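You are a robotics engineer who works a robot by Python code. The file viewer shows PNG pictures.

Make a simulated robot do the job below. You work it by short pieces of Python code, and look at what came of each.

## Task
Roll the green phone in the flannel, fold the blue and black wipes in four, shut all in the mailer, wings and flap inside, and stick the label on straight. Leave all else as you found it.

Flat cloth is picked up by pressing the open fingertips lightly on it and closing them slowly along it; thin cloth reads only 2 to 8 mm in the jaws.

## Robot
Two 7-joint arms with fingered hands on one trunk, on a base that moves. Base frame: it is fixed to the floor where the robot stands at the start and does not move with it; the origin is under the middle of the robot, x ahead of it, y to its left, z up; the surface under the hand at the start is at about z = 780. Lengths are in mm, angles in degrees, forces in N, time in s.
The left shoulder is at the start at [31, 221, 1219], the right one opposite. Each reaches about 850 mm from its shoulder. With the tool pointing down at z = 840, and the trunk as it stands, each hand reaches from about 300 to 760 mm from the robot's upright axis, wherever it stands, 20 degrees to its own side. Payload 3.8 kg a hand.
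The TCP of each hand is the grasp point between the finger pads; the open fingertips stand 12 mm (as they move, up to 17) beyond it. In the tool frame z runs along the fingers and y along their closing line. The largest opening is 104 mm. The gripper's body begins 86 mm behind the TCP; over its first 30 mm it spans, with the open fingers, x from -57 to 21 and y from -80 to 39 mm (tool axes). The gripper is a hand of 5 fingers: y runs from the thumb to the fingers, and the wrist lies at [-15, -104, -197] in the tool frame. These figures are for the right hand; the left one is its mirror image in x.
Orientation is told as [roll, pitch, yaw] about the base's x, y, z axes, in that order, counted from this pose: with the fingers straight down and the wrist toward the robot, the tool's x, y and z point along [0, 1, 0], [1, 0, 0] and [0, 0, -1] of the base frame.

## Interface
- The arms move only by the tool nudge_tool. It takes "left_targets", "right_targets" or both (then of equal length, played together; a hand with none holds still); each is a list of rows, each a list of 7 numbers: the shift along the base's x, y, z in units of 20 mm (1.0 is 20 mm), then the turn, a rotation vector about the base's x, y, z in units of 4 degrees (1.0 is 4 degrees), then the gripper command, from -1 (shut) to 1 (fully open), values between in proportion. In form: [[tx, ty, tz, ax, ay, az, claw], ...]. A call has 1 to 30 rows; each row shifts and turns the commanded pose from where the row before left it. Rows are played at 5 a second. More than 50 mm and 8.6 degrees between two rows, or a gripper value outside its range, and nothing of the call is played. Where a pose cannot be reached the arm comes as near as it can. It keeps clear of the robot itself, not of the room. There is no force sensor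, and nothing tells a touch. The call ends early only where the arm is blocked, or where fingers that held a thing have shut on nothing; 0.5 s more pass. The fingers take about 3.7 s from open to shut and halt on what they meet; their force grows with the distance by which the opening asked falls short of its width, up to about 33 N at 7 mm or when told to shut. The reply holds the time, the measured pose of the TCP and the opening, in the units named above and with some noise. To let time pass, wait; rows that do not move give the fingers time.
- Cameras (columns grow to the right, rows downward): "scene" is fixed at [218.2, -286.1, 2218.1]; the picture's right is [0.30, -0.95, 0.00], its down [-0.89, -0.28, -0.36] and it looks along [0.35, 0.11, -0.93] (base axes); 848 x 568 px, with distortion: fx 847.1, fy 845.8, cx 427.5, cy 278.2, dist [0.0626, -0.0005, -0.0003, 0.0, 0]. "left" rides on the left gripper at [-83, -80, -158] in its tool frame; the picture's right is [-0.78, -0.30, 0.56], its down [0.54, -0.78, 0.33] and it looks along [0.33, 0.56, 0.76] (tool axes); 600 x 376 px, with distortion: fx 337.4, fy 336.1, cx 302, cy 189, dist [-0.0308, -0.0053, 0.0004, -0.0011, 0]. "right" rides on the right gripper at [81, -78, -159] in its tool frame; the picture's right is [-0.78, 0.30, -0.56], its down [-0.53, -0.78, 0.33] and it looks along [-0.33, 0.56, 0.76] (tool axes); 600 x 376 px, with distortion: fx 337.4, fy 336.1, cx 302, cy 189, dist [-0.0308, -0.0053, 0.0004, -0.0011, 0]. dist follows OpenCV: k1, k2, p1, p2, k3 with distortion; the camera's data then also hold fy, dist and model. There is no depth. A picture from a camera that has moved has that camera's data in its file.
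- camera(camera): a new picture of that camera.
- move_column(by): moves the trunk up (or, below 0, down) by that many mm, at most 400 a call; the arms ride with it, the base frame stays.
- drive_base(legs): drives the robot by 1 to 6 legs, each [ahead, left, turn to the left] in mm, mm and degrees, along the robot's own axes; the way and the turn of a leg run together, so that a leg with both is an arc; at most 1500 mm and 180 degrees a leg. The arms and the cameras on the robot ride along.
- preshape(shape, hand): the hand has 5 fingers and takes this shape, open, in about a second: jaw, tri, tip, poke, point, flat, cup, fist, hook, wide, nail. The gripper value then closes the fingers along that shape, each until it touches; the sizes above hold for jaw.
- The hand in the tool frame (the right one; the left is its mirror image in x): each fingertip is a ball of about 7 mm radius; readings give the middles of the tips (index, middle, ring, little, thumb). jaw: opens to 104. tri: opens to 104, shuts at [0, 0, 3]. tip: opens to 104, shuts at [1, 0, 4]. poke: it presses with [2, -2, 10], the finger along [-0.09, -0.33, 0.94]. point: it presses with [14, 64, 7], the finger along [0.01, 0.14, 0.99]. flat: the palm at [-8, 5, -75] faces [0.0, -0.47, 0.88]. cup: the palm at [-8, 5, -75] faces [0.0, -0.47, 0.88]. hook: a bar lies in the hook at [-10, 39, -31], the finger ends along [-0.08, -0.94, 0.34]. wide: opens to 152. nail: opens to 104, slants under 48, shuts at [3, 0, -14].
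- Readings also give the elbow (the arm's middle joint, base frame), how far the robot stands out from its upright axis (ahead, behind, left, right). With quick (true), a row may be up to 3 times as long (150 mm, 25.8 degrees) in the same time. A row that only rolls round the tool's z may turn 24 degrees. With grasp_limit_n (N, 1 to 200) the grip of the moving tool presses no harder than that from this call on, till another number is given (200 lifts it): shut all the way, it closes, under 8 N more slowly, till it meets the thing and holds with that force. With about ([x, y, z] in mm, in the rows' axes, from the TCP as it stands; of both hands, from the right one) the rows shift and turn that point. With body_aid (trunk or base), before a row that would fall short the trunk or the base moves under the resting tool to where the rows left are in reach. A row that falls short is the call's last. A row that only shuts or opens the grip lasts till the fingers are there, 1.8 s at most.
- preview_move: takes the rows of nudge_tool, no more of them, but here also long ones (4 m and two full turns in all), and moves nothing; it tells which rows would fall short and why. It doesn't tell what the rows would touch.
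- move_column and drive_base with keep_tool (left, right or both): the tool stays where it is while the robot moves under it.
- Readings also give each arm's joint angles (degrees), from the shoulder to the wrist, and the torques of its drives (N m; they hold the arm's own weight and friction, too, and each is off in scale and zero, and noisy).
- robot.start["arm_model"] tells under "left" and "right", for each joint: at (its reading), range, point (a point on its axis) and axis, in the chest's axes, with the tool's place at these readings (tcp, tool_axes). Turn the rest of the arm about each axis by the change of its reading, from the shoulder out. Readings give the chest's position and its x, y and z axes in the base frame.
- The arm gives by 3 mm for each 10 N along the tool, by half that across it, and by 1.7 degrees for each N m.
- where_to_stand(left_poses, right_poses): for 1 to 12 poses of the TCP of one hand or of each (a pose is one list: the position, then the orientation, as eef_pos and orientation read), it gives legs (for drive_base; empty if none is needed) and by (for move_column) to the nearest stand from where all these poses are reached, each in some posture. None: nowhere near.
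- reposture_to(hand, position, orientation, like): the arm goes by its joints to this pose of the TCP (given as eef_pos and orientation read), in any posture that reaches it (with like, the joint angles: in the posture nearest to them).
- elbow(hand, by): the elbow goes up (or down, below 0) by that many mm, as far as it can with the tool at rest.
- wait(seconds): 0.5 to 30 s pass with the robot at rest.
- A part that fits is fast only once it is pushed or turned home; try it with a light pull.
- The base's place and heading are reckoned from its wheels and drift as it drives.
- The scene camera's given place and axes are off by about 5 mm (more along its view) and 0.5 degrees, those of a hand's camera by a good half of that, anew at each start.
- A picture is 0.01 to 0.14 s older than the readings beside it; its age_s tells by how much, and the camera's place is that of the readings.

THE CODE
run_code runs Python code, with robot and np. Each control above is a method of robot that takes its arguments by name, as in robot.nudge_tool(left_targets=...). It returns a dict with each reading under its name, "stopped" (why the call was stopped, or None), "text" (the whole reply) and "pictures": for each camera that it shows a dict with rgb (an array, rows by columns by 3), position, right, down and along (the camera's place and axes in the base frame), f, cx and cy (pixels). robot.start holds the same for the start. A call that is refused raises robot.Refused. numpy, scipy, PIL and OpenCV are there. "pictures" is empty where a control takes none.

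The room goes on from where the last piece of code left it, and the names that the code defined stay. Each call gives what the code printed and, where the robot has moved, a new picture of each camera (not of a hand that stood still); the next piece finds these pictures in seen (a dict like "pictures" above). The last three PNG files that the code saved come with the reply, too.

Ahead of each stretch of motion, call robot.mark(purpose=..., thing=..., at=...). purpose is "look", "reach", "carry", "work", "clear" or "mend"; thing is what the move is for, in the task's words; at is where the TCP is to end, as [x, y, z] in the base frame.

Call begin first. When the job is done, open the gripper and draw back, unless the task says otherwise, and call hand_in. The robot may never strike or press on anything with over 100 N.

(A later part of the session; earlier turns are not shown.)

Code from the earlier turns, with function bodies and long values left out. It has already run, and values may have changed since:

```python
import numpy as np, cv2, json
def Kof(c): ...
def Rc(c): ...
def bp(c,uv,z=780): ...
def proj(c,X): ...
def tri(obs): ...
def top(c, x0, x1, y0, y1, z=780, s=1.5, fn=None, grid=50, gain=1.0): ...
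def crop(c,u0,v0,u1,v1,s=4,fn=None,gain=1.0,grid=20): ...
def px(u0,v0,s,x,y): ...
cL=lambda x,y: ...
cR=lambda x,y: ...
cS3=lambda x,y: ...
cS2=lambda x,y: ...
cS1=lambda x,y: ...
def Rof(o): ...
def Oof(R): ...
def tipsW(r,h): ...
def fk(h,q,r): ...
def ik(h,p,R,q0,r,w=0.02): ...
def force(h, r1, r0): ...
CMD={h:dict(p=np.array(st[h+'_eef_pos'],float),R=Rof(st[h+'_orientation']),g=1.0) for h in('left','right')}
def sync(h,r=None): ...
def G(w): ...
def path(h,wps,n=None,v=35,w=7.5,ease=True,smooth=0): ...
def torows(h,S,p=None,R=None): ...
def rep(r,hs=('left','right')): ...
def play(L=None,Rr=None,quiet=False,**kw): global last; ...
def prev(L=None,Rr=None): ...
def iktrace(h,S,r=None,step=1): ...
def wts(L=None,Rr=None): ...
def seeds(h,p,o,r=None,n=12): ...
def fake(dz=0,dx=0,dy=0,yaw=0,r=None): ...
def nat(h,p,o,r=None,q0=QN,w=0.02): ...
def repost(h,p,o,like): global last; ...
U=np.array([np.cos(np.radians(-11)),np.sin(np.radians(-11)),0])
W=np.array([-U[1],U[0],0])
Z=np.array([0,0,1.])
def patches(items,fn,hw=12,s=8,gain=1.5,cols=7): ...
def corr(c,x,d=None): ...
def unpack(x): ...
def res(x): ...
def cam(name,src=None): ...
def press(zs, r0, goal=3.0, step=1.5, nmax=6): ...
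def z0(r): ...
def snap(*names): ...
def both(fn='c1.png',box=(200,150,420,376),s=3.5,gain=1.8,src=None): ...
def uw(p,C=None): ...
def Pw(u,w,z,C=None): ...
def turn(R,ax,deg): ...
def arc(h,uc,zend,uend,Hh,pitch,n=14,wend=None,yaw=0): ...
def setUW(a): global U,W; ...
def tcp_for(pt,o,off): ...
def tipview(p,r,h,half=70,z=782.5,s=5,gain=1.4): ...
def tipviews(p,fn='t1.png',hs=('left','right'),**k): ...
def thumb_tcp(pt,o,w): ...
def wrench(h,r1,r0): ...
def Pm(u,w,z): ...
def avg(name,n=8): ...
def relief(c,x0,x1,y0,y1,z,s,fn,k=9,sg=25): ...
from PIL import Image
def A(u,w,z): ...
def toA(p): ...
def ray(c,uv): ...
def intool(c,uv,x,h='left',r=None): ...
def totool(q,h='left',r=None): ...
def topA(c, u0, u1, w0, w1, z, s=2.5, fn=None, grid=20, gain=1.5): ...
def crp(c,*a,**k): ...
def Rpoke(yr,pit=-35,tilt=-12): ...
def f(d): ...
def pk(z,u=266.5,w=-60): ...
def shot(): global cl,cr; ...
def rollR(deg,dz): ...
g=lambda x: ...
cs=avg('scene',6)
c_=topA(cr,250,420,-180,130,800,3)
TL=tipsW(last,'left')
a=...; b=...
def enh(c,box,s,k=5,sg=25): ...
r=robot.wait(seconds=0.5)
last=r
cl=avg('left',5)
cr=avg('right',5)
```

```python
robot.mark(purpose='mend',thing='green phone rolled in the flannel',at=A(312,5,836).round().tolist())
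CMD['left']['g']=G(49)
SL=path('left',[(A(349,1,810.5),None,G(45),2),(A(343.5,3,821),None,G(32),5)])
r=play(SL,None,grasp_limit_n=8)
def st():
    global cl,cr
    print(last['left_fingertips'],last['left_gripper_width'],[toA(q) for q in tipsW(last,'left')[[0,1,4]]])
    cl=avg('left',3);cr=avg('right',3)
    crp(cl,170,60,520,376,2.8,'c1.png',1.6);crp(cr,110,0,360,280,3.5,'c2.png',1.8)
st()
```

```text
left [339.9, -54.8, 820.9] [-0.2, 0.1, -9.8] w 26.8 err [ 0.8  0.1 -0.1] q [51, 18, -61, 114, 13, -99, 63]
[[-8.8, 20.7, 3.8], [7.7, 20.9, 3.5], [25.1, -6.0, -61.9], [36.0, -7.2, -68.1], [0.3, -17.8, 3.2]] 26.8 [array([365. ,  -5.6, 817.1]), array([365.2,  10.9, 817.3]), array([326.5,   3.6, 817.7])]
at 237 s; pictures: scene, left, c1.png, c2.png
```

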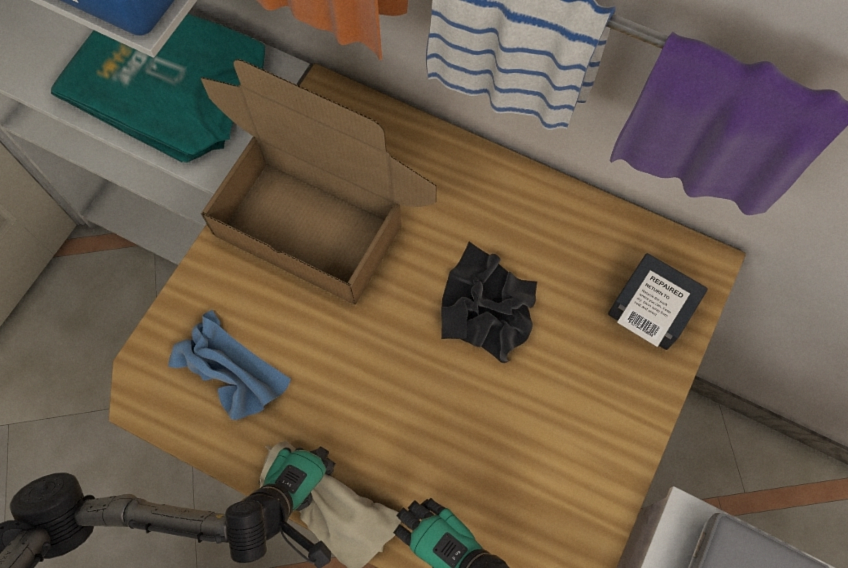

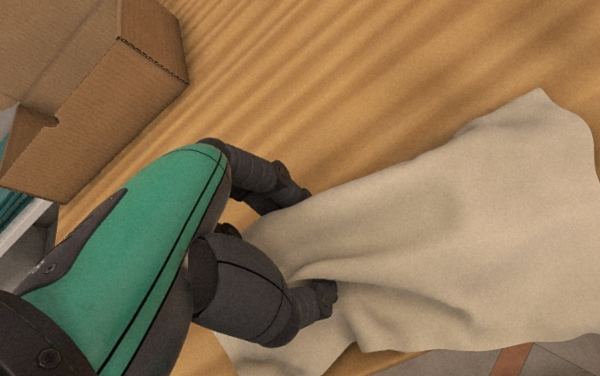

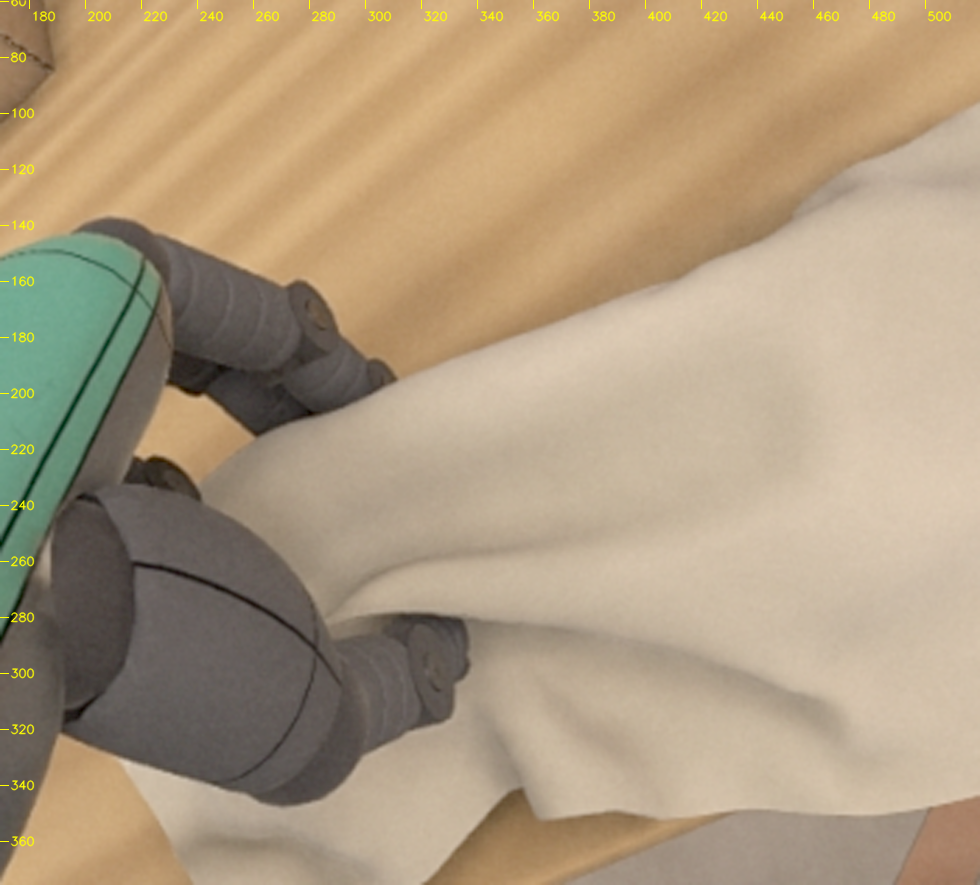

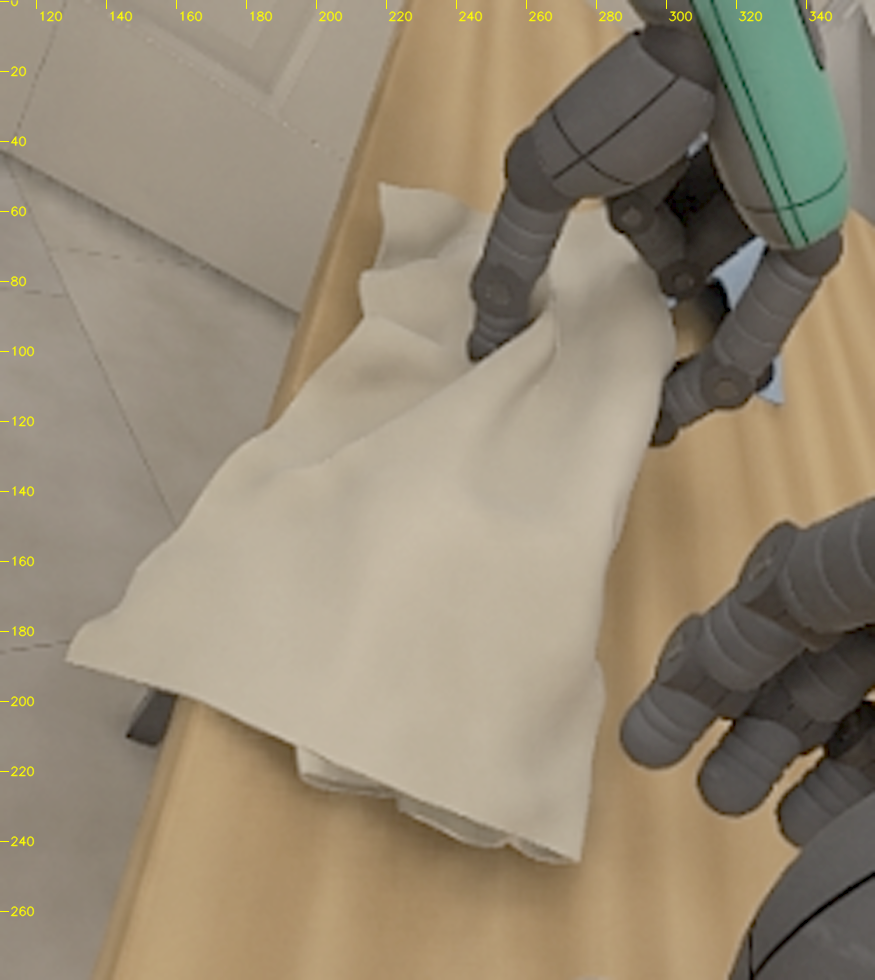

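```python
cs=avg('scene',6);cl=avg('left',6);cr=avg('right',6)
a=topA(cs,260,420,-180,130,800,3);b=topA(cl,260,420,-180,130,800,3);c_=topA(cr,260,420,-180,130,800,3)
Image.fromarray(np.vstack([a,b,c_])).save('t1.png')
Image.fromarray(enh(cl,(180,80,600,376),2.6,k=4)).save('c1.png');Image.fromarray(enh(cr,(110,30,350,280),4,k=4)).save('c2.png')
print(toA(cl['position']))
```

```text
[270.3 -78.2 982.1]
at 237 s; pictures: t1.png, c1.png, c2.png
```

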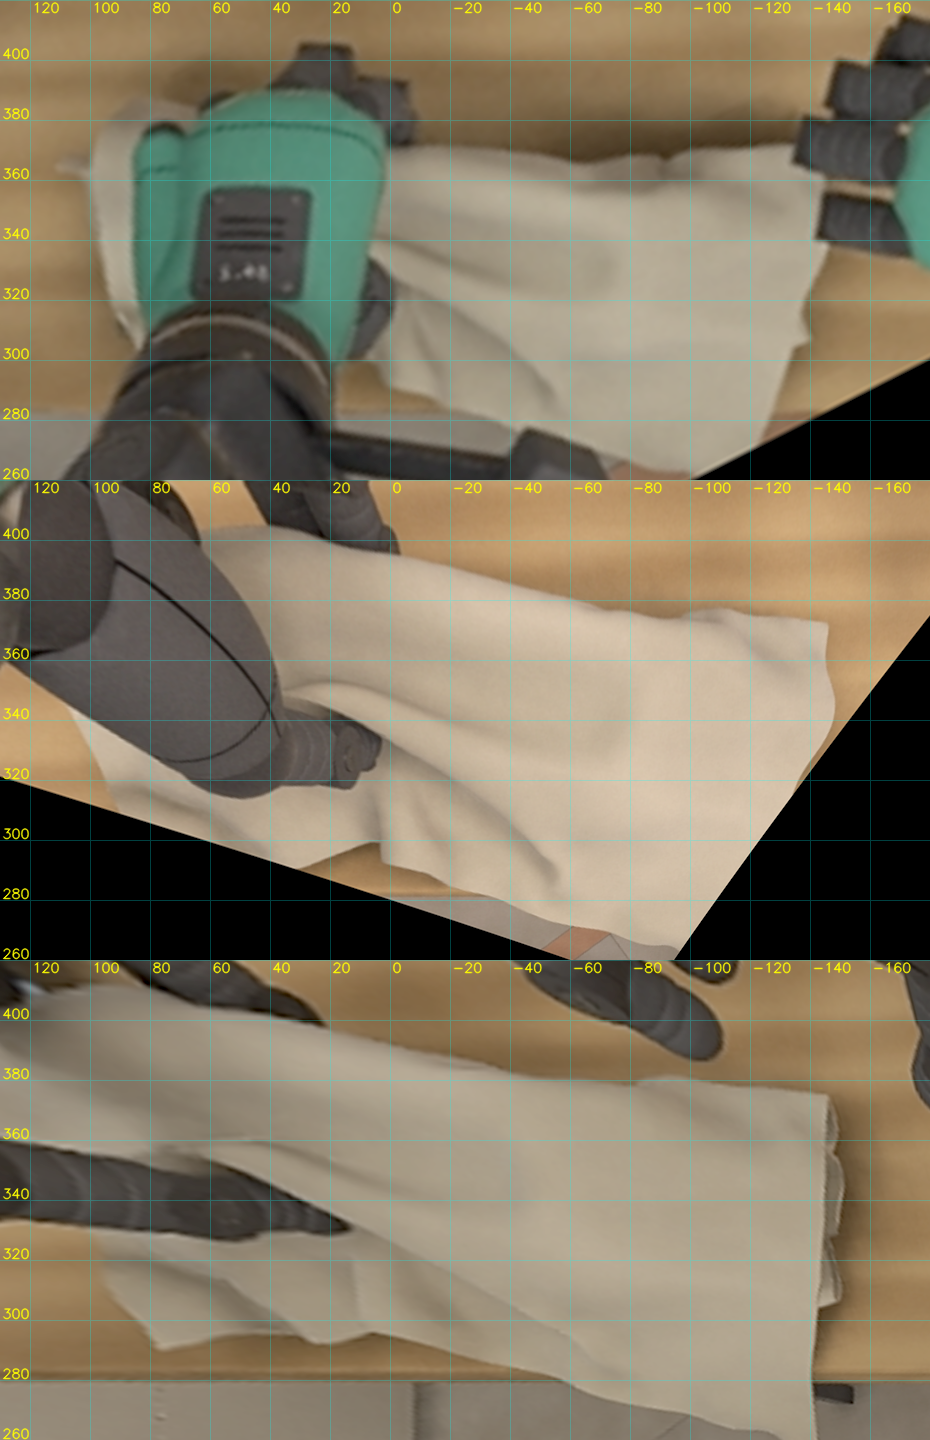

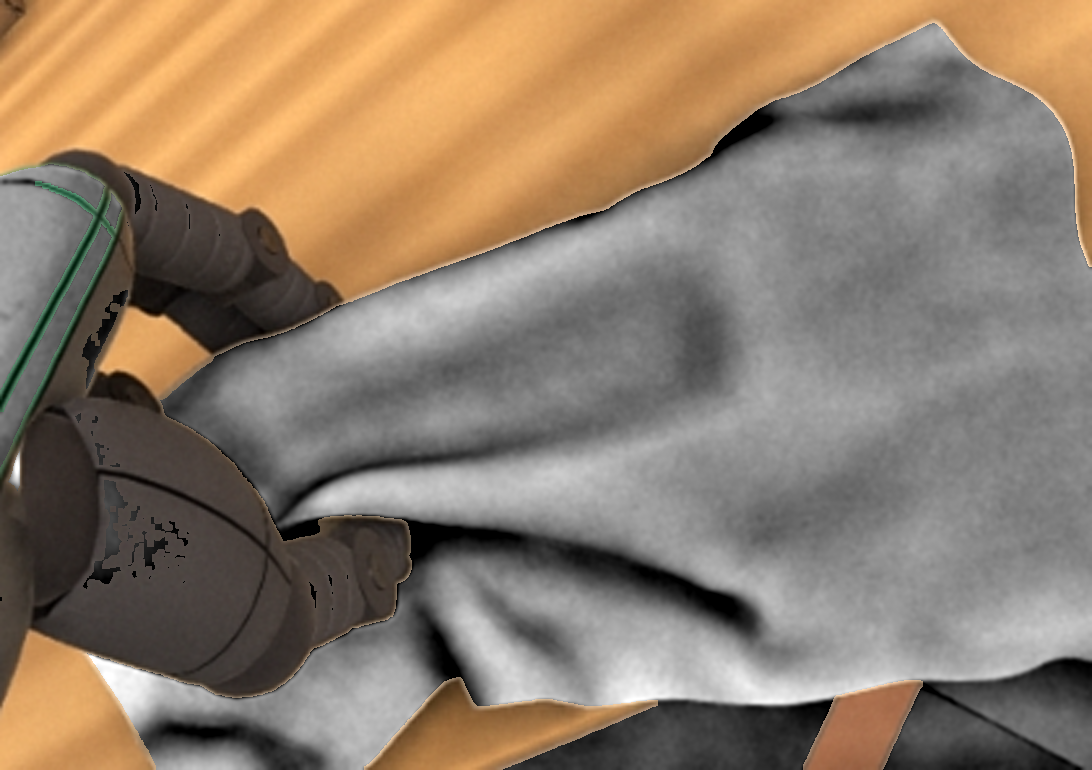

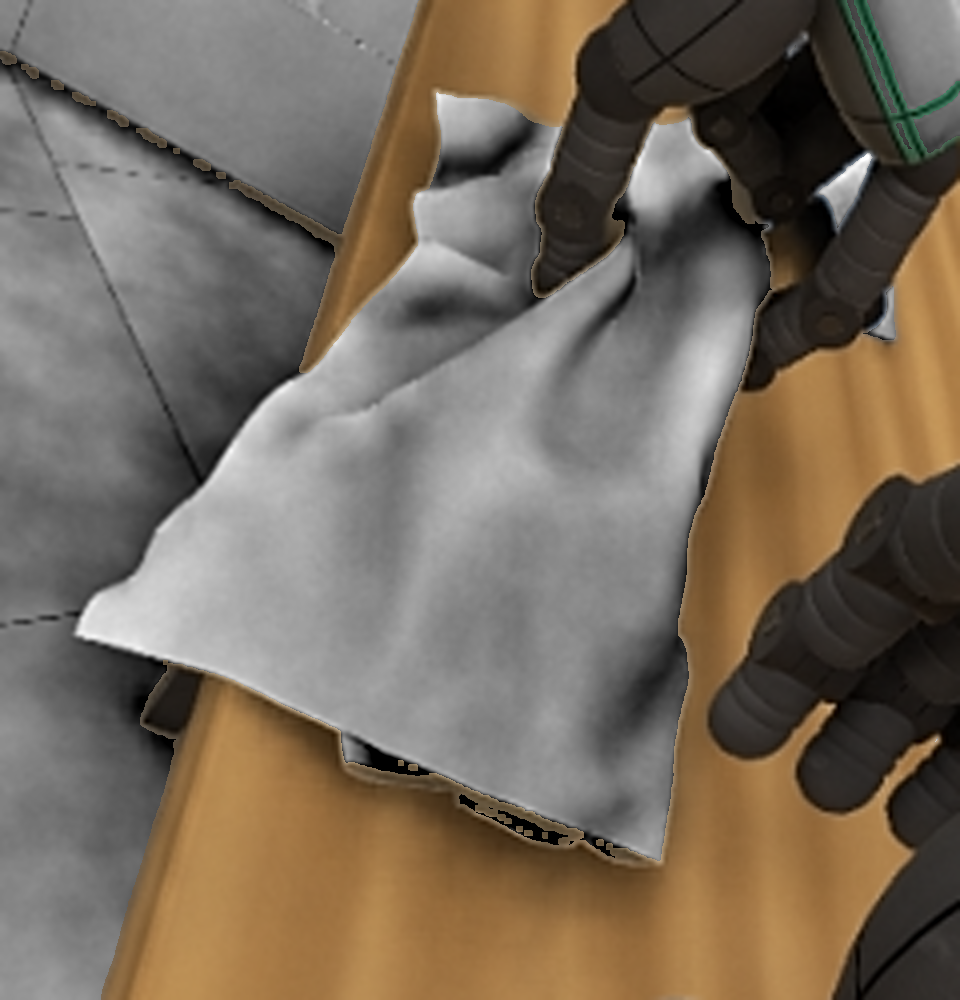

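```python
SL=path('left',[(A(334,4,829.5),[0,0,-12.5],G(22),4),(A(324,5,834),[0,0,-14],G(15),4)])
r=play(SL)
st()
```

```text
left [321.1, -49.8, 833.7] [-0.2, 0.0, -14.0] w 19.0 err [ 0.9 -0.1 -0.3] q [52, 20, -61, 119, 15, -100, 62]
[[-9.7, 15.4, 2.3], [8.5, 15.2, 3.0], [24.4, -5.1, -64.4], [37.7, -6.1, -70.6], [-1.5, -12.8, 1.0]] 19.0 [array([339.5,  -5.8, 831.4]), array([340.7,  12.3, 830.7]), array([312. ,   4.5, 832.7])]
at 239 s; pictures: scene, left, c1.png, c2.png
```

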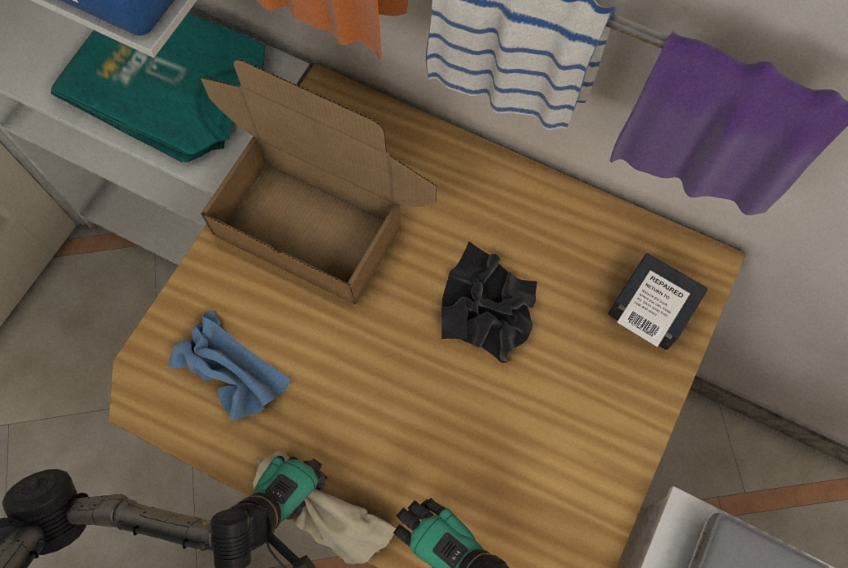

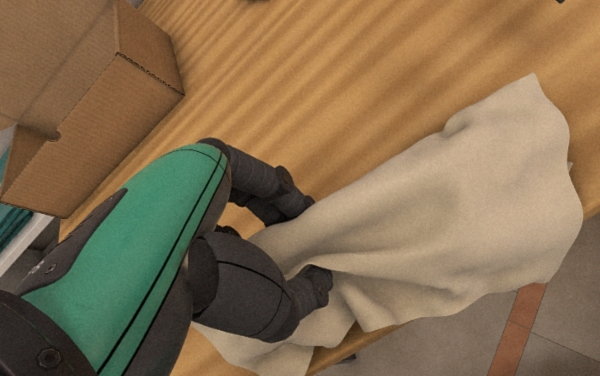

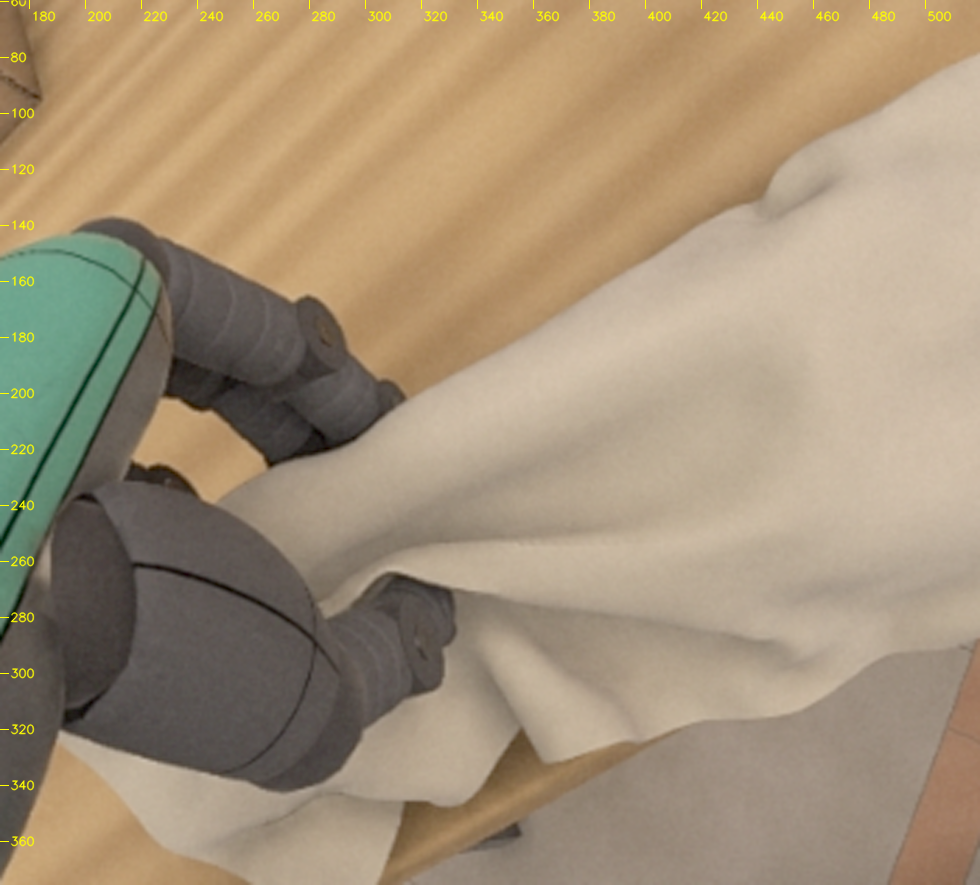

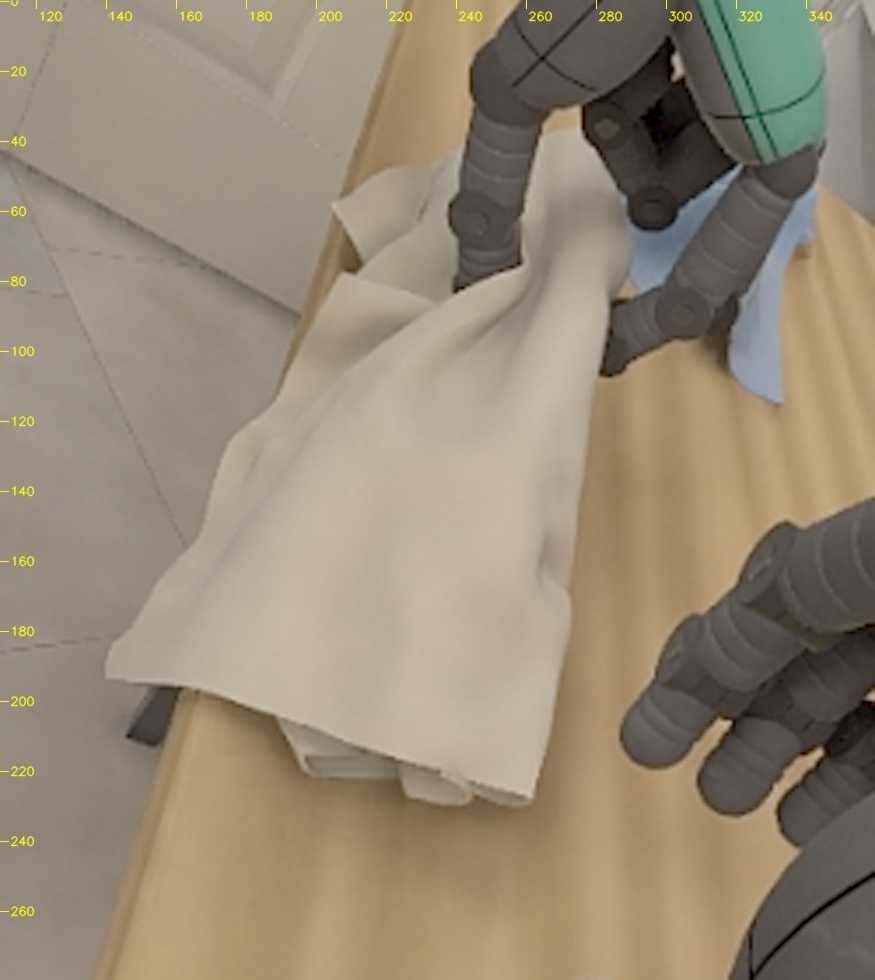

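```python
cs=avg('scene',6);cl=avg('left',6);cr=avg('right',6)
def drawbox(im,c,box,s,pts,col):
    uv=(proj(c,pts)-box[:2])*s
    for i,j in [(0,1),(1,3),(3,2),(2,0),(4,5),(5,7),(7,6),(6,4),(0,4),(1,5),(2,6),(3,7)]:
        cv2.line(im,tuple(np.round(uv[i]).astype(int)),tuple(np.round(uv[j]).astype(int)),col,1,cv2.LINE_AA)
def phone(F,wc,th,yaw):
    Uy=np.array([np.cos(np.radians(yaw)),np.sin(np.radians(yaw)),0]);Wy=np.array([-Uy[1],Uy[0],0]);t=np.radians(th)
    e=Uy*np.cos(t)+Z*np.sin(t);n=-Uy*np.sin(t)+Z*np.cos(t)
    return np.array([A(F,wc,782.5)+a*Wy+b*e+c*n for a in(-80,80) for b in(0,73) for c in(0,8.5)])
out=[]
for c,box,s in ((cl,(180,60,600,376),2.4),(cr,(110,0,362,280),4),(cs,(235,440,415,568),5.6)):
    im=np.ascontiguousarray(crp(c,*box,s,None,1.6,0) if False else crp(c,*box,s,None,1.6))
    drawbox(im,c,np.array(box),s,phone(317,6,73,-14),(255,0,0));out.append(im)
for i,im in enumerate(out): Image.fromarray(im).save(f'c{i+1}.png')
```

```text
at 239 s; pictures: c1.png, c2.png, c3.png
```

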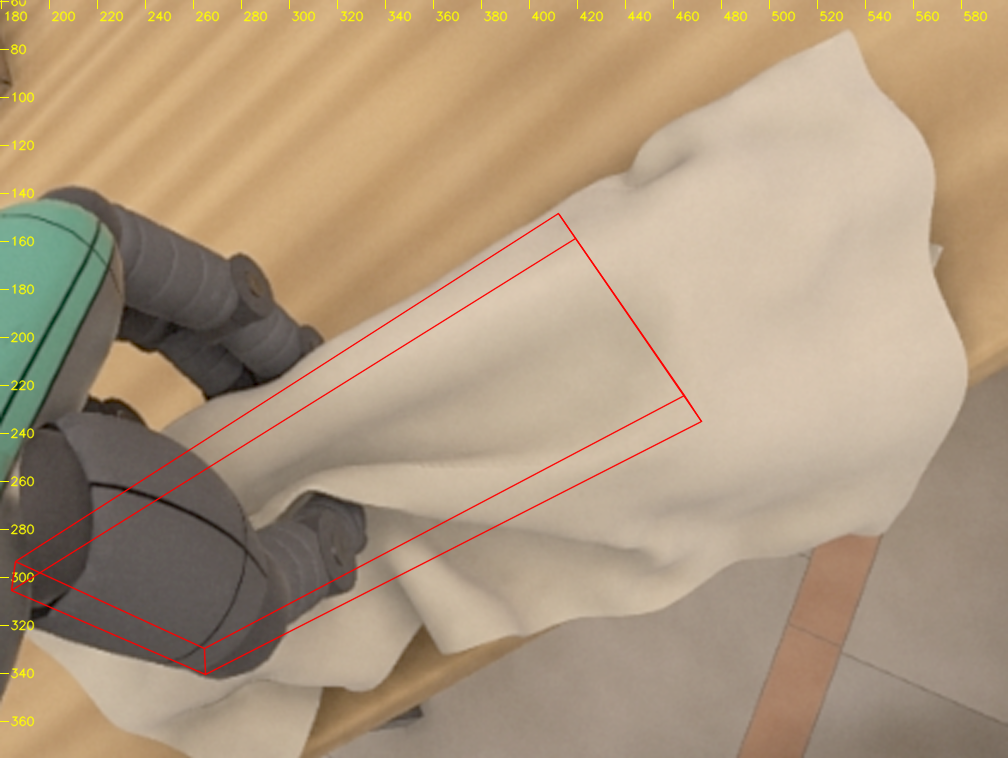

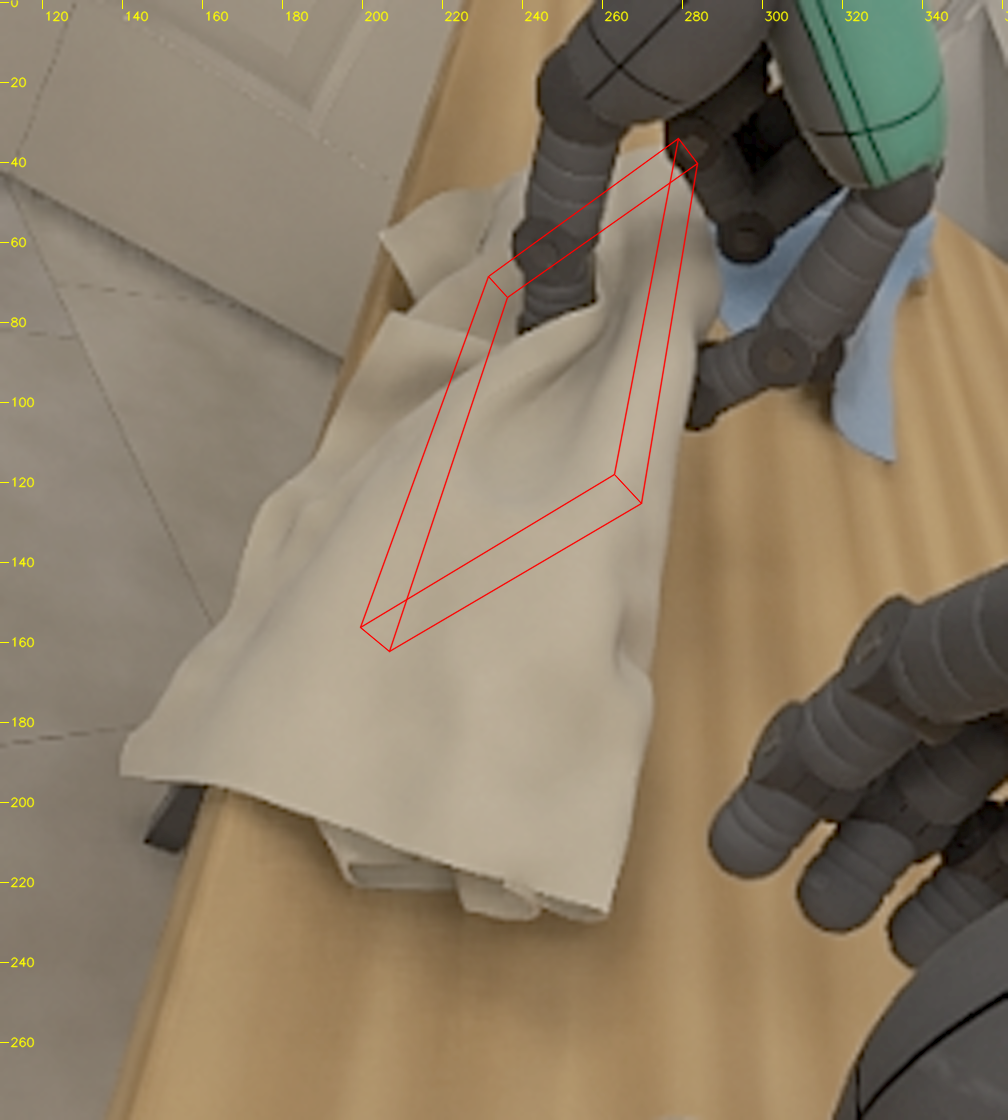

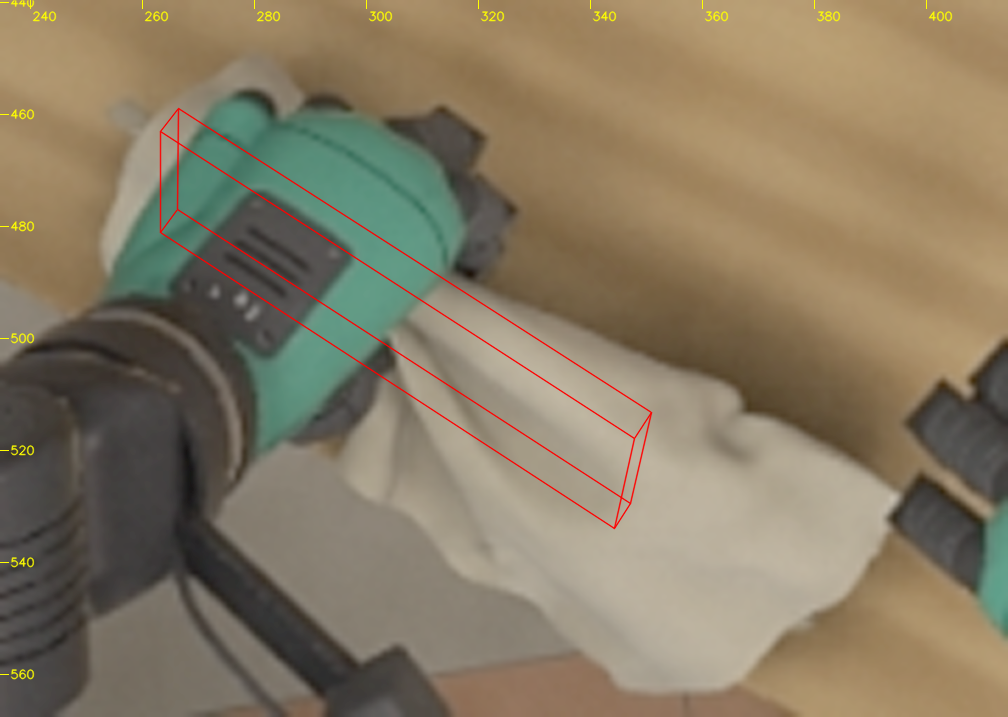

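```python
SL=path('left',[(A(319,5,835.5),[0,0,-12],G(5),3),(None,None,-1,2)])
r=play(SL,None,grasp_limit_n=24)
r=robot.wait(seconds=0.5);last=r;rA=r
st()
```

```text
left [316.1, -48.8, 834.5] [-0.2, 0.2, -12.4] w 10.3 err [ 0.8  0.  -1. ] q [52, 20, -61, 120, 15, -102, 63]
[[-9.4, 12.6, 4.0], [8.7, 12.4, 4.6], [24.5, -4.1, -65.0], [37.1, -4.6, -70.2], [-1.2, -11.8, 1.9]] 8.4 [array([332. ,  -5. , 830.7]), array([332.7,  13. , 830. ]), array([308.1,   4.3, 832.8])]
at 242 s; pictures: scene, left, c1.png, c2.png
```

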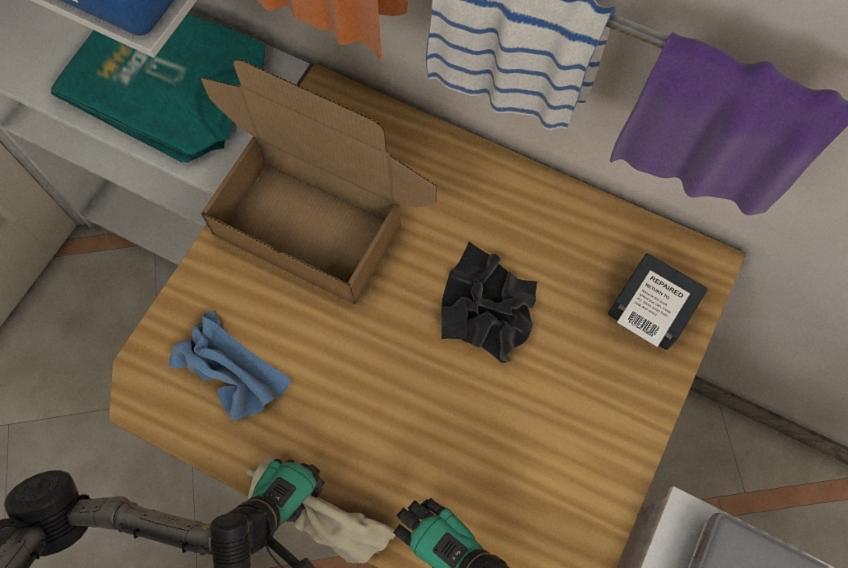

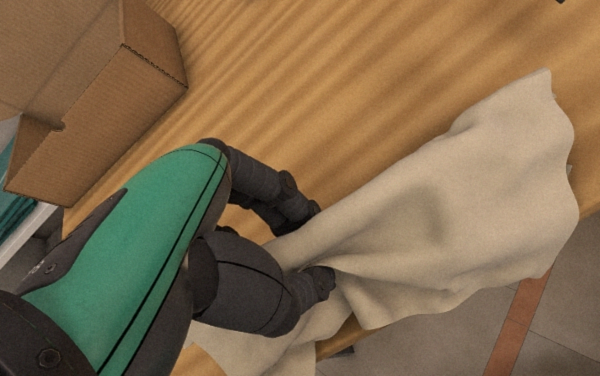

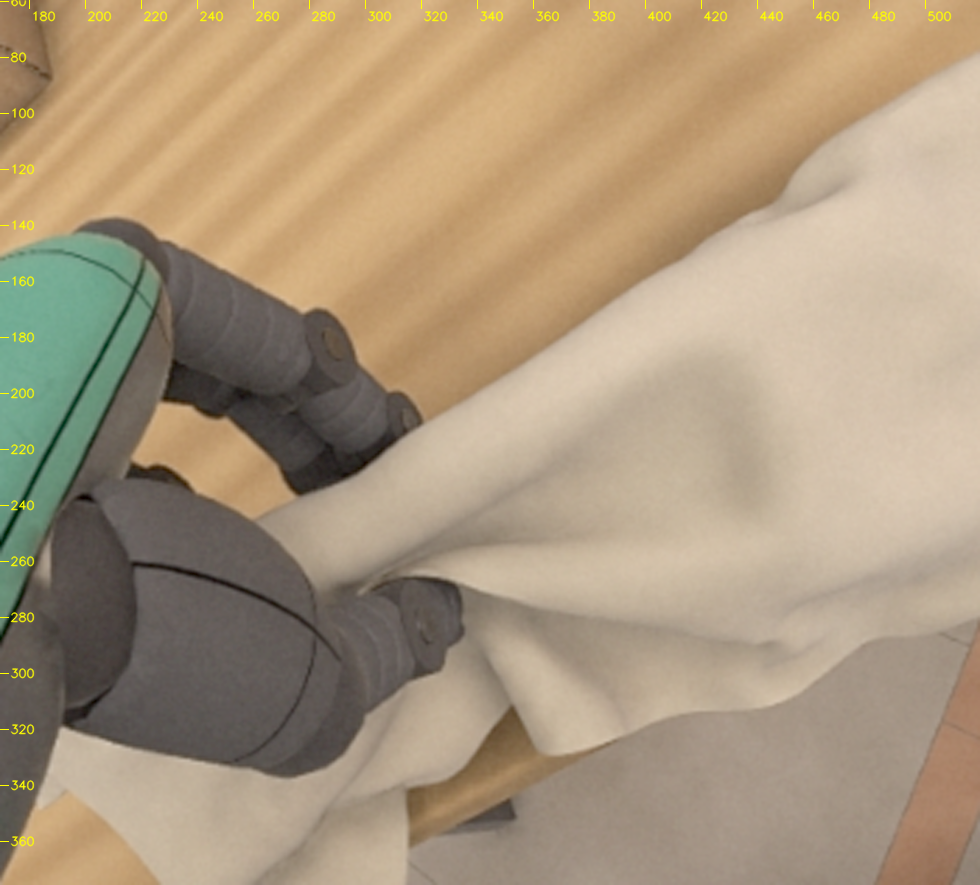

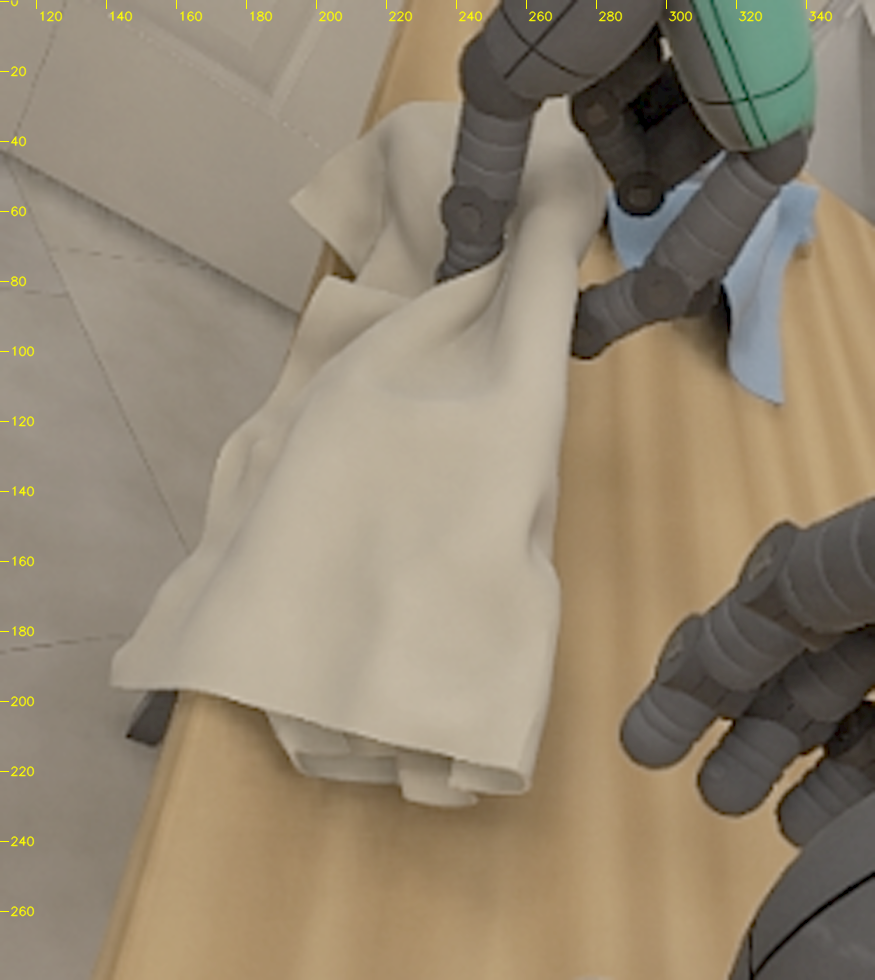

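```python
robot.mark(purpose='carry',thing='green phone rolled in the flannel',at=Pm(62,10,838).round().tolist())
r=play(path('left',[(A(322,5,842),None,None,2),(A(345,5,848),[0,0,-9.7],None,3),(A(385,5,850),None,None,3)]))
print(last['left_fingertips'],last['left_joint torques'],rA['left_joint torques'])
a=avg('left',3)
r=robot.wait(seconds=1.5);last=r
st()
Image.fromarray(np.hstack([crp(x,200,60,600,376,1.5,None,1.6) for x in(a,cl)])).save('c3.png')
```

```text
left [381.7, -60.1, 848.9] [0.2, 0.3, -10.1] w 8.2 err [ 1.4 -0.2 -1.1] q [57, 15, -57, 107, 17, -99, 59]
[[-7.6, 11.9, 3.8], [6.2, 11.0, 4.7], [24.5, -4.1, -65.0], [37.1, -4.6, -70.2], [-2.4, -10.5, 2.9]] [17.58, -2.01, 8.28, 5.68, -1.24, 0.81, 0.03] [15.27, -2.44, 7.48, 5.07, -1.28, 0.69, -0.02]
[[-7.6, 11.9, 3.8], [6.2, 11.0, 4.7], [24.5, -4.1, -65.0], [37.1, -4.6, -70.2], [-2.4, -10.5, 2.9]] 8.2 [array([397.8,  -2.3, 845.1]), array([396.9,  11.6, 844.3]), array([375.4,   3.1, 846.1])]
at 246 s; pictures: scene, left, c1.png, c2.png, c3.png
```

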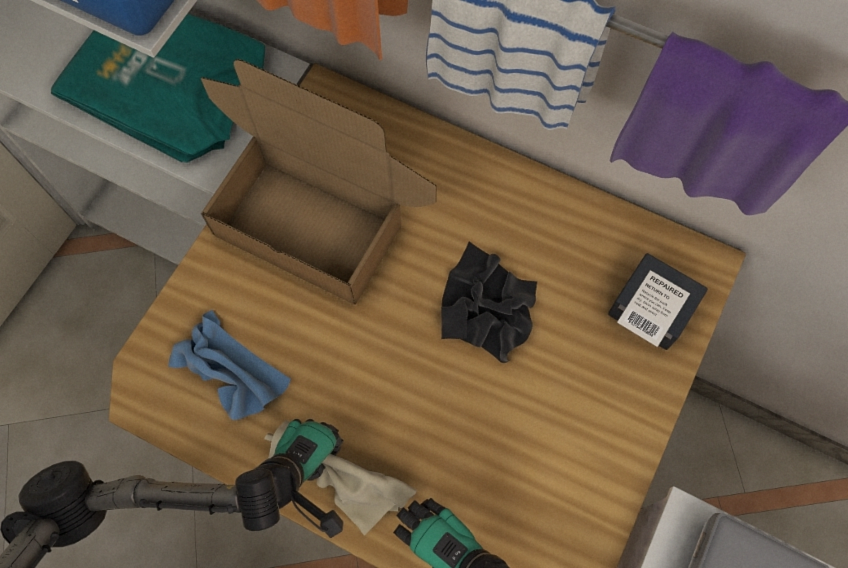

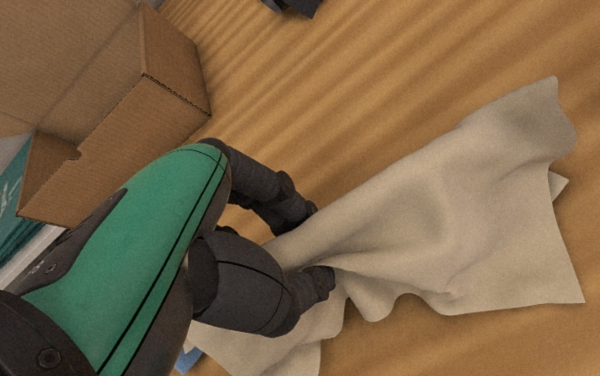

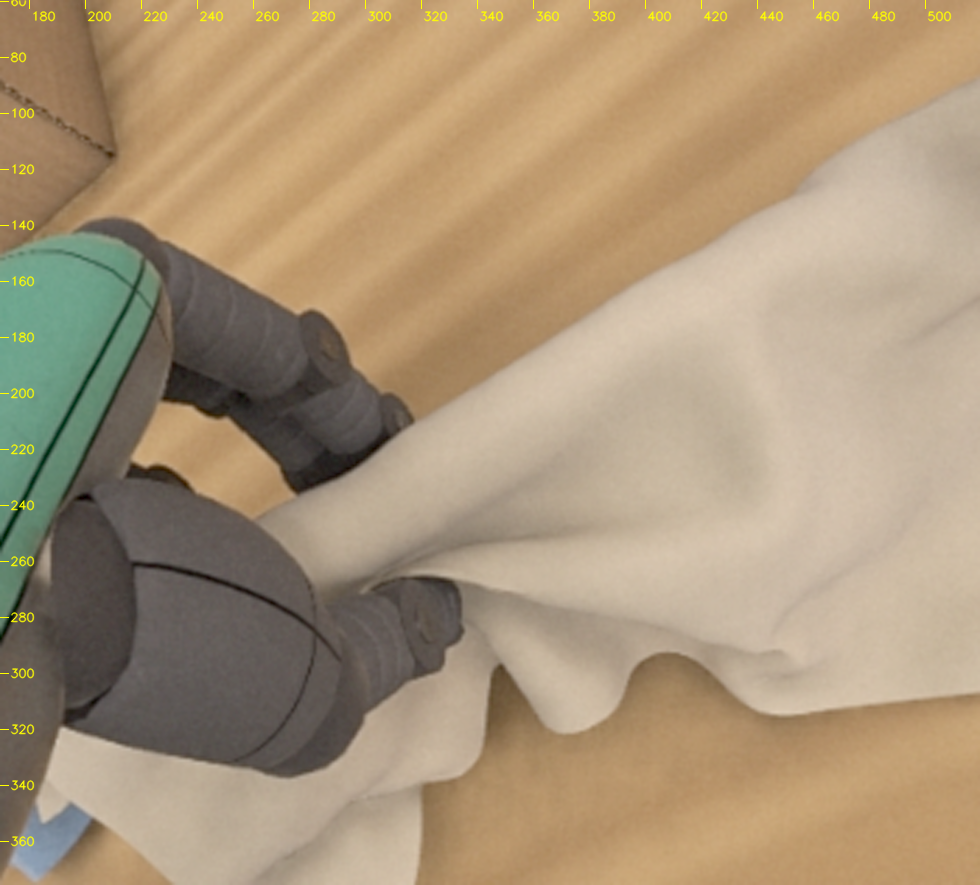

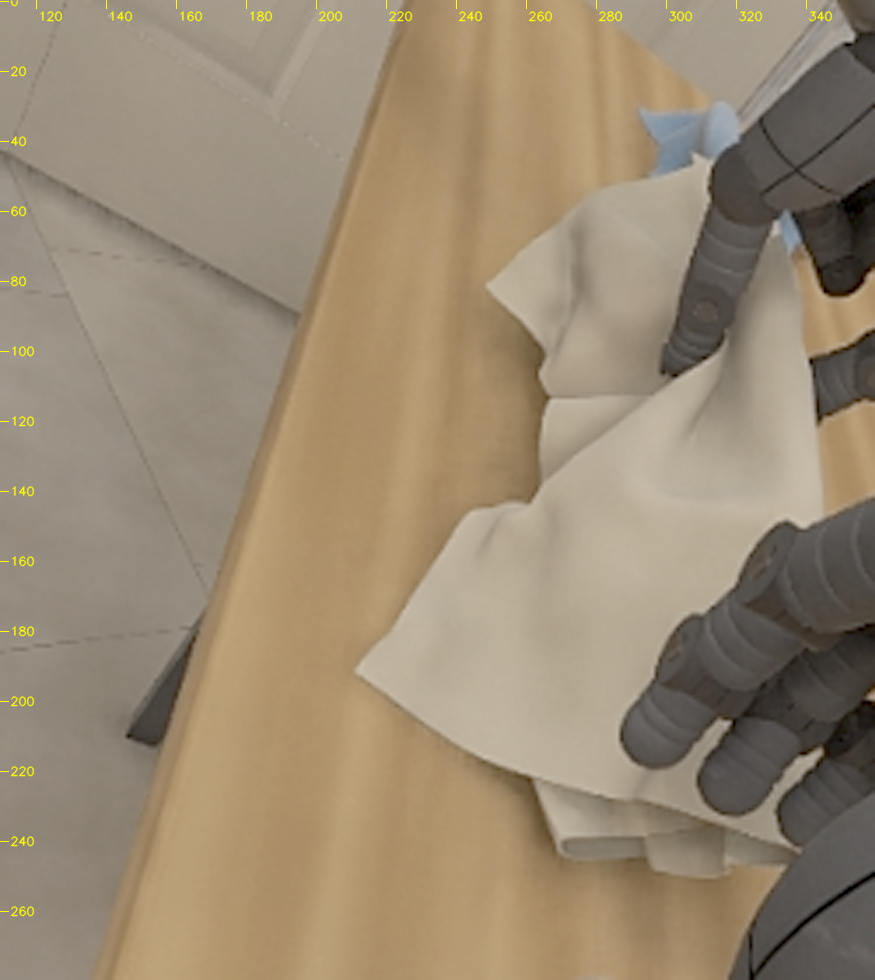

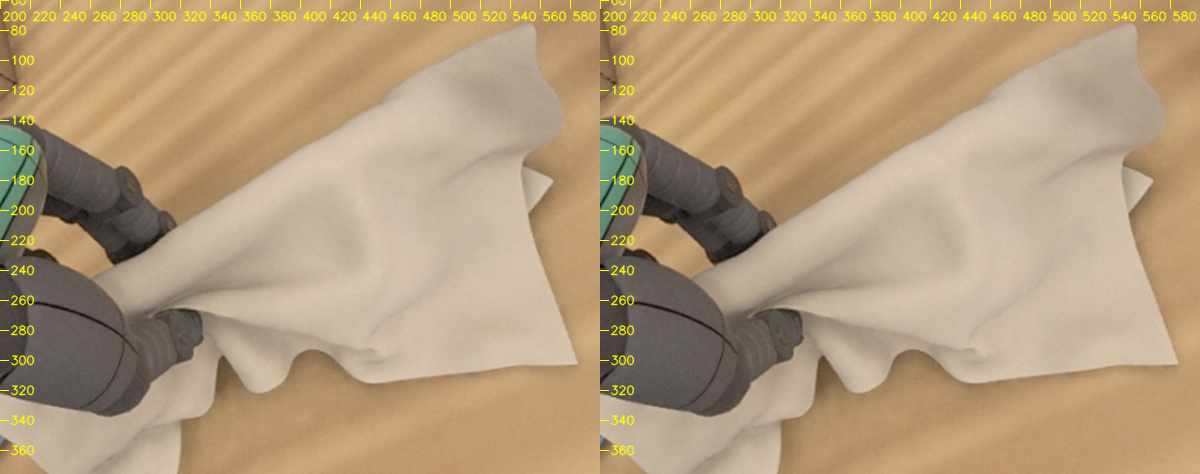

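```python
r=robot.drive_base(legs=[[178,0,0]]);last=r
print(r['stopped'],r['robot x, y, heading'],r['left_gripper_width'],r['left_fingertips']);sync('left');sync('right');print(CMD['left']['g']);CMD['left']['g']=-1
print(toA(r['left_eef_pos']),r['left_orientation'],toA(r['right_eef_pos']))
cl=avg('left',3);cs=avg('scene',3)
Mu=Pm(0,0,0)@U;Mw=Pm(0,0,0)@W;print(Mu,Mw)
im=np.ascontiguousarray(crp(cl,0,0,600,376,1.8,None,1.5))
drawbox(im,cl,np.array([0,0]),1.8,np.array([Pm(a,b,c) for a in(0,173) for b in(-148,148) for c in(781.3,875)]),(255,0,0));Image.fromarray(im).save('c1.png')
```

```text
None [55.7, 11.6, -9.0] 8.2 [[-7.6, 11.9, 3.8], [6.2, 11.0, 4.7], [24.5, -4.1, -65.0], [37.1, -4.6, -70.2], [-2.4, -10.5, 2.9]]
-1.0
[563.8   6.6 847.5] [0.2, 0.4, -10.1] [ 523.4 -188.2  862.9]
656.3017163053514 253.9098997176951
at 250 s; pictures: scene, right, left, c1.png
```

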